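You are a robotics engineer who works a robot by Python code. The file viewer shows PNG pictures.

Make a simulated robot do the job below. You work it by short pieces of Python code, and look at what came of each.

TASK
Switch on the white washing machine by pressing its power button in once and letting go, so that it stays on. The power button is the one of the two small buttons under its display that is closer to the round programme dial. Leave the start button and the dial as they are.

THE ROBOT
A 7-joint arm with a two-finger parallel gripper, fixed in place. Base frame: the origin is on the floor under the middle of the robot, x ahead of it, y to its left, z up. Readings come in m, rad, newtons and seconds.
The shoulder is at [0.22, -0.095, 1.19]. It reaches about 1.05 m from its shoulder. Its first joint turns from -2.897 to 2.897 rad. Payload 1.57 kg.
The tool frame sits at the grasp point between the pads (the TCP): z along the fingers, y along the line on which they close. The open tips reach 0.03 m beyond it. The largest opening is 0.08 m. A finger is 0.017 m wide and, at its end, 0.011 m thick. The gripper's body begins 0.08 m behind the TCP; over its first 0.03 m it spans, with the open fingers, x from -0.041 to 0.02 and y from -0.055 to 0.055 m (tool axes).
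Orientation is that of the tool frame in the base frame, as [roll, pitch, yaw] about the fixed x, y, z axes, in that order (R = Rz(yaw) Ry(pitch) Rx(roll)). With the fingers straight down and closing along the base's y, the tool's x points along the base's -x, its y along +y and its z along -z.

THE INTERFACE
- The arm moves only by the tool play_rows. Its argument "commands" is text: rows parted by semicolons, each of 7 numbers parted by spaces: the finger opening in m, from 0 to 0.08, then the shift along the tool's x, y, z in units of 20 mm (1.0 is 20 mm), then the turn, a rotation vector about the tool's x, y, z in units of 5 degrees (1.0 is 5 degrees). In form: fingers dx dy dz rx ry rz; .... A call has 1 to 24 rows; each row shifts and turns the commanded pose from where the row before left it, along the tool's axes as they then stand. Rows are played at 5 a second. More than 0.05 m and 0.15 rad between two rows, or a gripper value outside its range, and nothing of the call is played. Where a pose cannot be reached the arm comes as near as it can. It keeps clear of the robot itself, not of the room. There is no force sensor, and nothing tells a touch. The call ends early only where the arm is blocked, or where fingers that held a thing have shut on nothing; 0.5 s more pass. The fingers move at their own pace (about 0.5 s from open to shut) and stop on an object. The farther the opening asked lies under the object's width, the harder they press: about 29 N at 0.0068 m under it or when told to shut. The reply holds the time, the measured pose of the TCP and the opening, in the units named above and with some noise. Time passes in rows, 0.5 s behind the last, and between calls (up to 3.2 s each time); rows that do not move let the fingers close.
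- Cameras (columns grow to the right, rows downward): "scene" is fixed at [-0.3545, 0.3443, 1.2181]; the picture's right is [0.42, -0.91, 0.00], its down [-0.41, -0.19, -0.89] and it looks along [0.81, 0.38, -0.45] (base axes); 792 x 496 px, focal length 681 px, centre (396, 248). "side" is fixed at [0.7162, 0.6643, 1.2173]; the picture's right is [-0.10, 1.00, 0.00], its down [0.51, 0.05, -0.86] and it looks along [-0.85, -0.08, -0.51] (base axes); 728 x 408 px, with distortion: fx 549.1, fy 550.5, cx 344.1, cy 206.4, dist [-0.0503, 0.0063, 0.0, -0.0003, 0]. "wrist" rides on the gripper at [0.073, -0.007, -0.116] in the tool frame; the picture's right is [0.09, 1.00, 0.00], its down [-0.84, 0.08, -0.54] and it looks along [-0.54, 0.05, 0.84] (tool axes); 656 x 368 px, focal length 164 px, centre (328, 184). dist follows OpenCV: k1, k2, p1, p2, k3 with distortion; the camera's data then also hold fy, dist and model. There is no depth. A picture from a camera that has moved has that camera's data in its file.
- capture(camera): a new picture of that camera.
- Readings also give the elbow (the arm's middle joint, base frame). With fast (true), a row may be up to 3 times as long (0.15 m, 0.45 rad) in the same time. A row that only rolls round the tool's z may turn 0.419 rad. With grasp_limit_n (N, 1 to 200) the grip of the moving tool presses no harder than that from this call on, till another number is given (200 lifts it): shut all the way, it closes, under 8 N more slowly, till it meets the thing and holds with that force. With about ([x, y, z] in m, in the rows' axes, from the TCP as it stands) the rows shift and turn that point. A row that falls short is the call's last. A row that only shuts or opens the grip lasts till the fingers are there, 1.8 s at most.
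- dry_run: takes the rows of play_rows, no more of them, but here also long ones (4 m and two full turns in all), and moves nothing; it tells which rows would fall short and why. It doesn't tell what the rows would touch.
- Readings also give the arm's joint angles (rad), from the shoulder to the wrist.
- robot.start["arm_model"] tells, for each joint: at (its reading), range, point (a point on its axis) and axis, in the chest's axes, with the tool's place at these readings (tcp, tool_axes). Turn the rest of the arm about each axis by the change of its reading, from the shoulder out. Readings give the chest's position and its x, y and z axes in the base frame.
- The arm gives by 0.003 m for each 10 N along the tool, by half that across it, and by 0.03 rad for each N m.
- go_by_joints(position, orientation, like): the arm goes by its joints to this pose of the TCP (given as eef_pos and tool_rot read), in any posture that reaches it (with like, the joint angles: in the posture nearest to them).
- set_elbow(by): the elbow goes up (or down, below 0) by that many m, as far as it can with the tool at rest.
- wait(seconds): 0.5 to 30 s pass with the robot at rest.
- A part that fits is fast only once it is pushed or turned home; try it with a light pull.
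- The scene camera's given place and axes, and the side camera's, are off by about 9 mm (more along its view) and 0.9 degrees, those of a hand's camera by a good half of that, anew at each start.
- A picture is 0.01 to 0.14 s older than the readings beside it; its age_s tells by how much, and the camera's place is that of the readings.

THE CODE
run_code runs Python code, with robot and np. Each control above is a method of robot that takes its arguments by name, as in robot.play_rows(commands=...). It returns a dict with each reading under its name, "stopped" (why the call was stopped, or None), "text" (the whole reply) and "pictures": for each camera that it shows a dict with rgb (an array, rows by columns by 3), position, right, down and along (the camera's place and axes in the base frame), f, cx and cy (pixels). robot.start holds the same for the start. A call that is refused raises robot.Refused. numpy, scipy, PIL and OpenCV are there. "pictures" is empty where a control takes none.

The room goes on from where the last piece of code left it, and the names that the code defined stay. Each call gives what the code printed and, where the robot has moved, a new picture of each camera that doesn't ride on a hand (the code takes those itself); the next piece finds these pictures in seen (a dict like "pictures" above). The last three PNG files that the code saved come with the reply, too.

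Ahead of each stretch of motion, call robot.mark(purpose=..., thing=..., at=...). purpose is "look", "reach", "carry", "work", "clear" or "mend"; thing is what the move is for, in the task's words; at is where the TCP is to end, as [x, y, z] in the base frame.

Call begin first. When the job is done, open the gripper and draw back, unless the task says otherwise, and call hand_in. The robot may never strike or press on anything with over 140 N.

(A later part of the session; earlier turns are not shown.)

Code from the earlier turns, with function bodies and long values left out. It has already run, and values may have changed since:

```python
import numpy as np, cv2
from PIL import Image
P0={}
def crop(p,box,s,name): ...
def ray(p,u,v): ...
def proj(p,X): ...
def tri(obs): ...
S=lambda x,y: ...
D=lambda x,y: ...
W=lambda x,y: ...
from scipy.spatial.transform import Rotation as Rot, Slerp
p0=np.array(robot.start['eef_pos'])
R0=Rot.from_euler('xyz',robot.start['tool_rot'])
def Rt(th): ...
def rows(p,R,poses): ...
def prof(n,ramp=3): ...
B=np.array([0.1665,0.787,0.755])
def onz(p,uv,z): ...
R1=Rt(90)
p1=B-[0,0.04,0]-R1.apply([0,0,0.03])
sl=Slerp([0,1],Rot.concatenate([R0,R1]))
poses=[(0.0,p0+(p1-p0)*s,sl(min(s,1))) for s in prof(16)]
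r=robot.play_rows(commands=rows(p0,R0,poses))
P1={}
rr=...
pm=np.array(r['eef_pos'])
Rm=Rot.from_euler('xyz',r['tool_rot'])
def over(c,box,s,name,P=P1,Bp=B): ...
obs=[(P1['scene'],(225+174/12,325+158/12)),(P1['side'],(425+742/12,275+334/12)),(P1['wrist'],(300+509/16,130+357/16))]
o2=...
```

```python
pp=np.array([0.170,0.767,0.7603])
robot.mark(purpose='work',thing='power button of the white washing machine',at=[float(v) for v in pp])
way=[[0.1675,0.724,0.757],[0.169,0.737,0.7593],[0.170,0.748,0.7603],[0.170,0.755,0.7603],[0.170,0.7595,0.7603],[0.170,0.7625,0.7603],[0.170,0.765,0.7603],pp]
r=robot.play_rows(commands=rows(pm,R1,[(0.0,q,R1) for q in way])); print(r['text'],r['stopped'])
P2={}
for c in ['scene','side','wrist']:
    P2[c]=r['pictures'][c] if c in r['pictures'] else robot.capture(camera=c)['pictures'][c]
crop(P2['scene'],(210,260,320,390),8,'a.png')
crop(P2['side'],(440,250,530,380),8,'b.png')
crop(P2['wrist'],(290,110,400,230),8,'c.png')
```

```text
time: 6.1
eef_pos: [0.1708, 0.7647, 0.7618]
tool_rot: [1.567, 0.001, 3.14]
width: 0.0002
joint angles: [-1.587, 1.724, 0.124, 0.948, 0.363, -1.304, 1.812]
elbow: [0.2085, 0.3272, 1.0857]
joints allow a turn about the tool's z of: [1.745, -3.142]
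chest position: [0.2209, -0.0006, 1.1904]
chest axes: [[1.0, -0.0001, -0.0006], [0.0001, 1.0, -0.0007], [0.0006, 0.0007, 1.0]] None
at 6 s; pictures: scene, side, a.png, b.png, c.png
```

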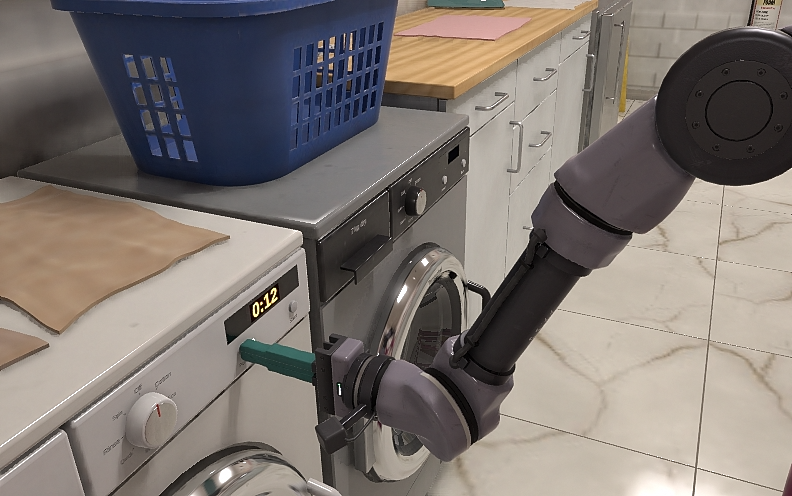

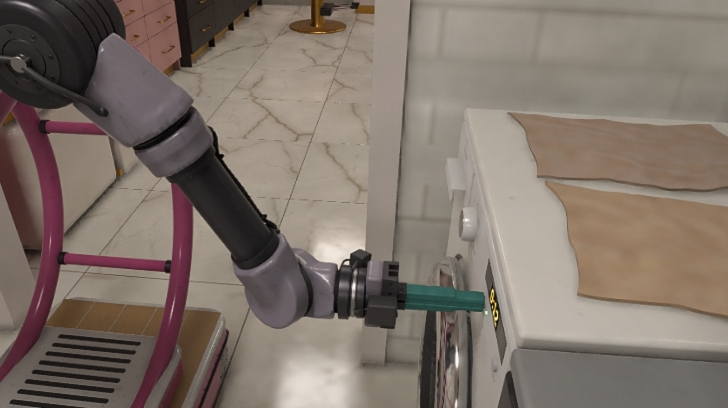

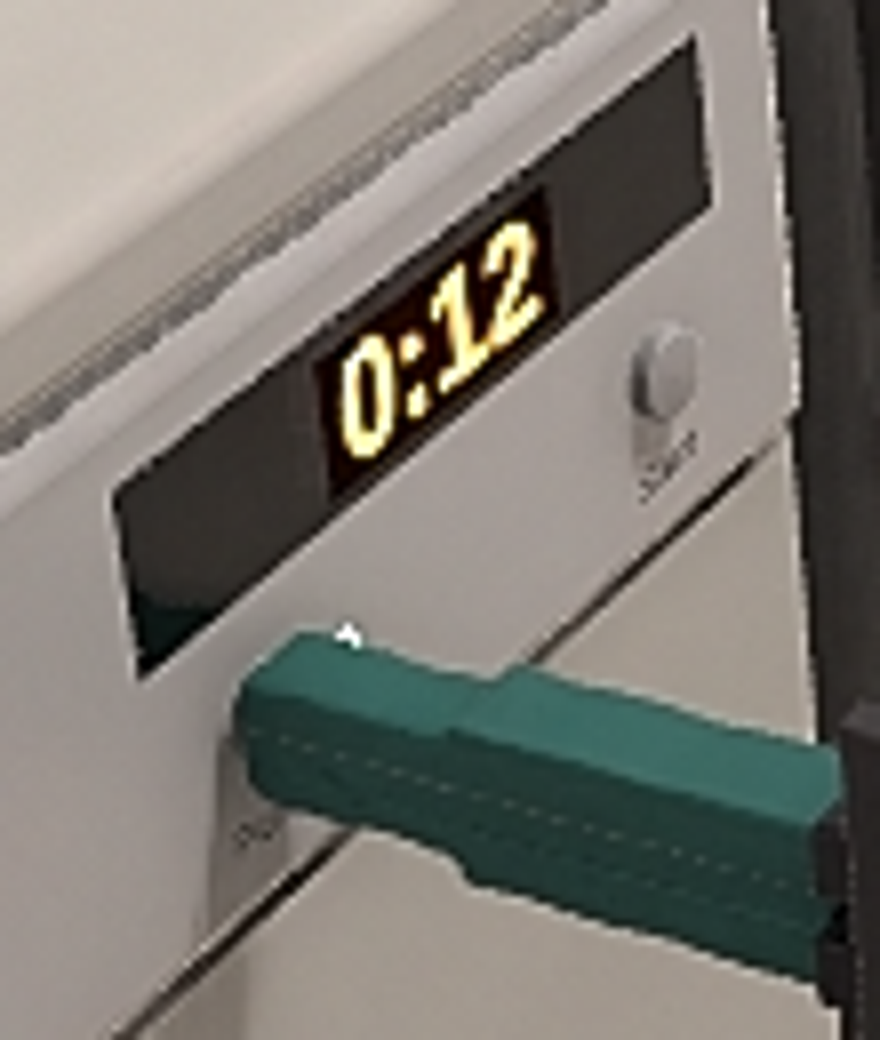

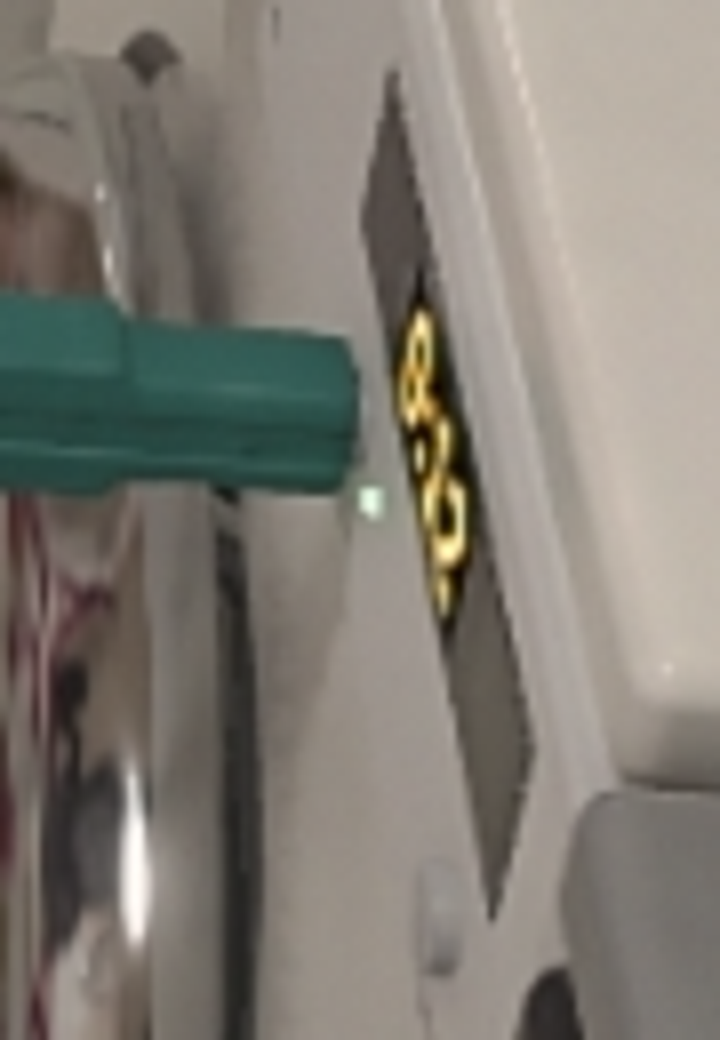

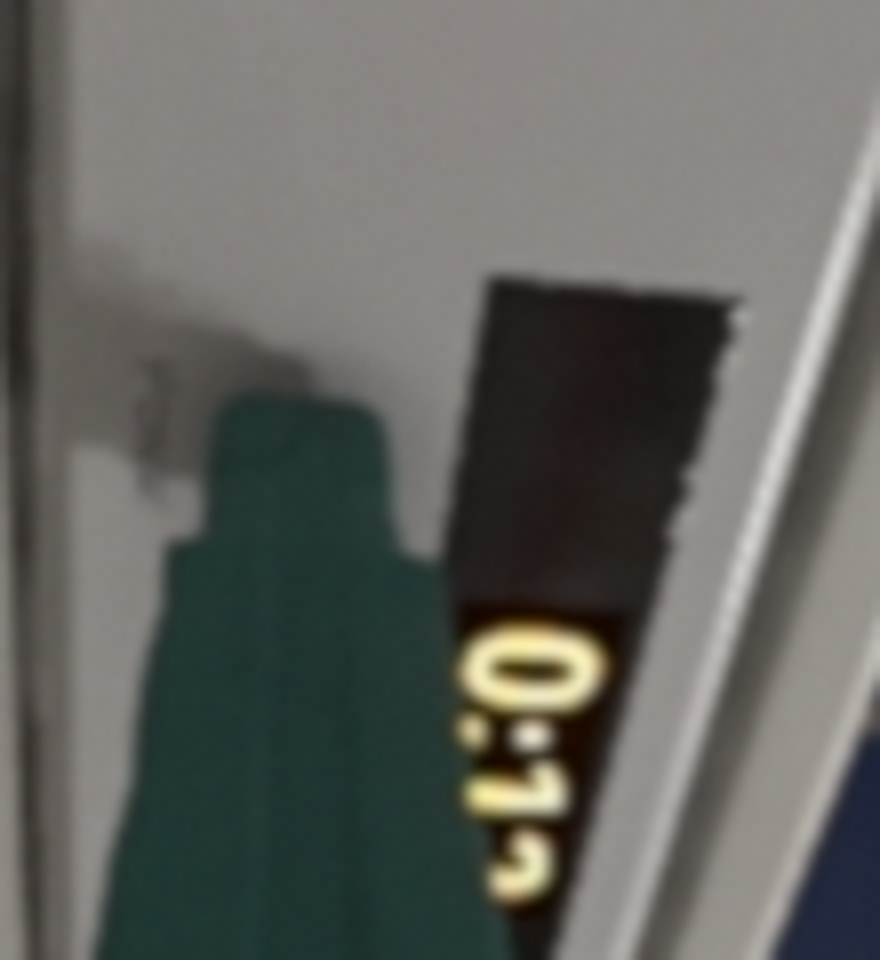

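```python
way=[(0,[0.170,0.759,0.7603]),(0,[0.170,0.744,0.7603]),(0,[0.170,0.722,0.763]),(0.08,[0.170,0.697,0.769]),(0.08,[0.170,0.674,0.777]),(0.08,[0.170,0.658,0.785]),(0.08,[0.170,0.650,0.790])]
robot.mark(purpose='clear',thing='power button of the white washing machine',at=way[-1][1])
r=robot.play_rows(commands=rows(pp,R1,[(w,q,R1) for w,q in way])); print(r['text'],r['stopped'])
P3={c:robot.capture(camera=c)['pictures'][c] for c in ['scene','wrist']}
crop(P3['scene'],(90,230,330,480),4,'a.png')
crop(P3['wrist'],(0,0,656,368),2,'c.png')
```

```text
time: 7.8
eef_pos: [0.1712, 0.65, 0.7891]
tool_rot: [1.574, 0.003, 3.141]
width: 0.08
joint angles: [-1.491, 1.543, 0.218, 1.503, 0.469, -1.752, 1.897]
elbow: [0.2472, 0.3431, 1.1623]
joints allow a turn about the tool's z of: [2.094, -3.316]
chest position: [0.2209, -0.0003, 1.1904]
chest axes: [[1.0, 0.0, -0.0006], [0.0, 1.0, -0.0009], [0.0006, 0.0009, 1.0]] None
at 8 s; pictures: scene, side, a.png, c.png
```

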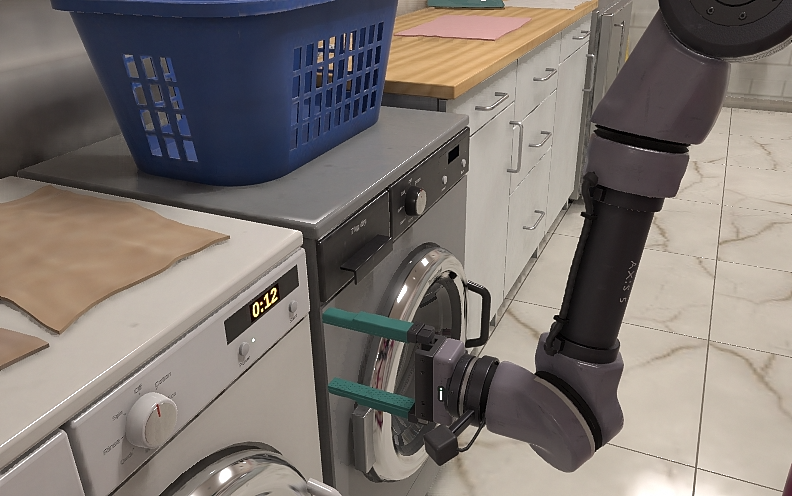

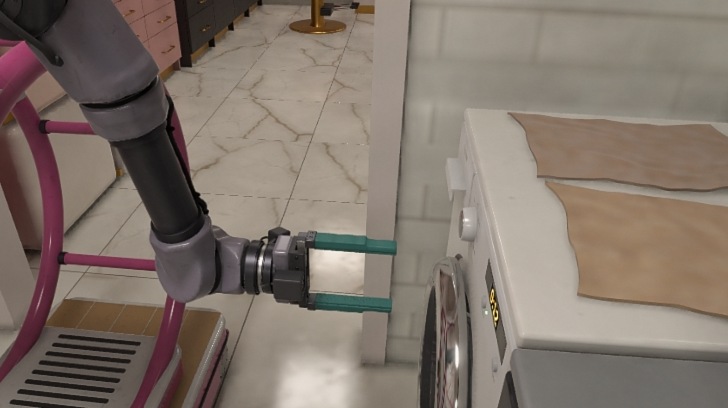

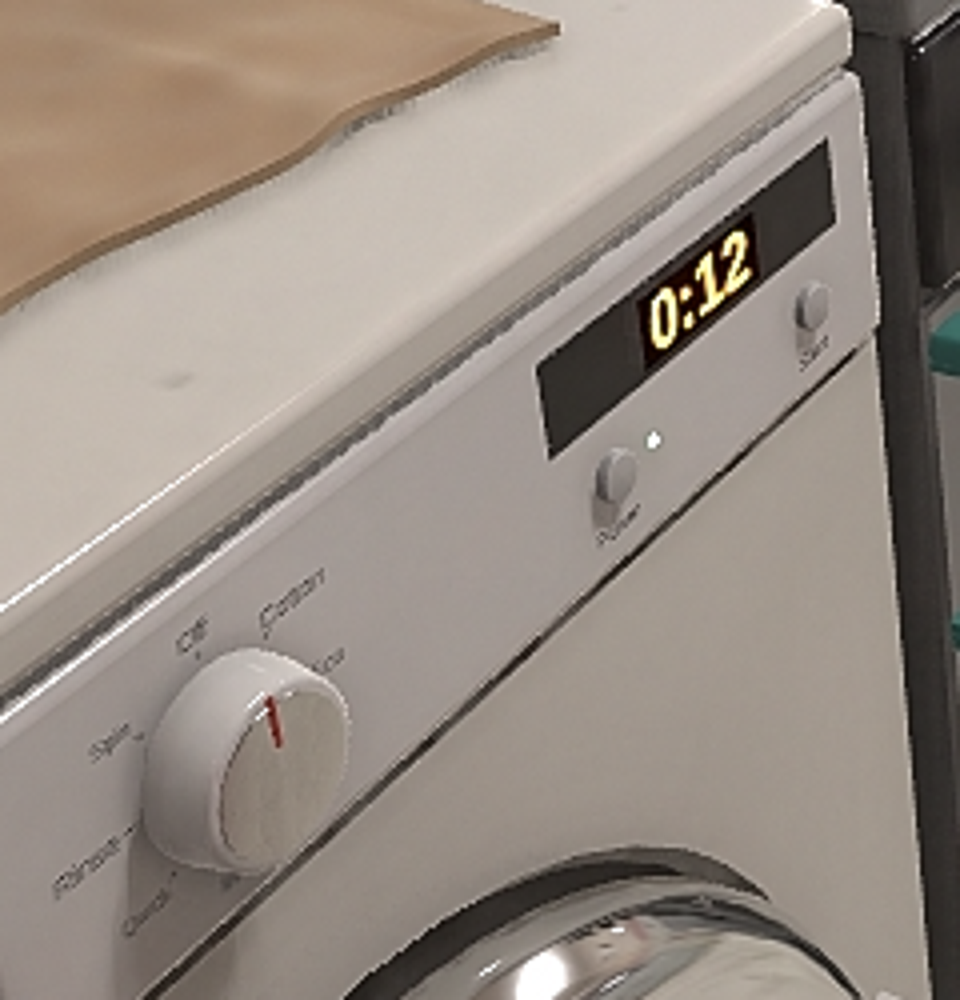

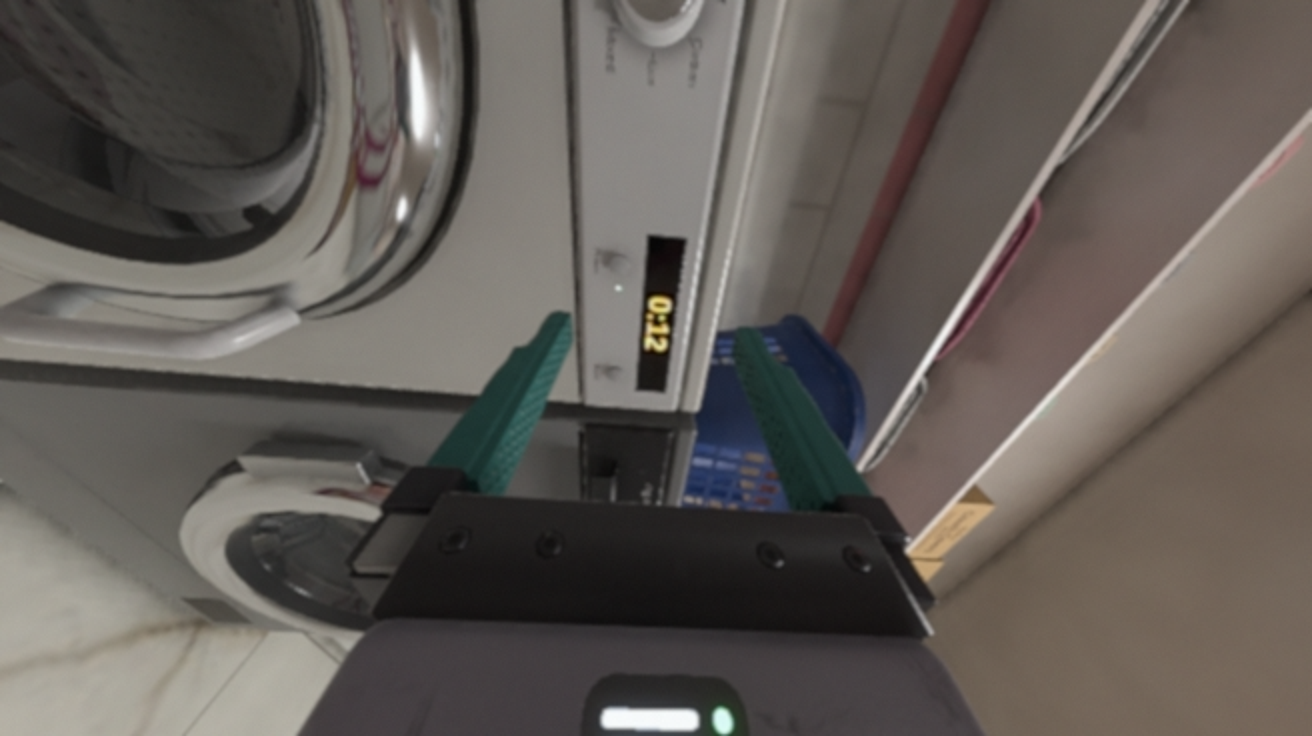

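Request:
hand_in()

```text
Handed in.
```

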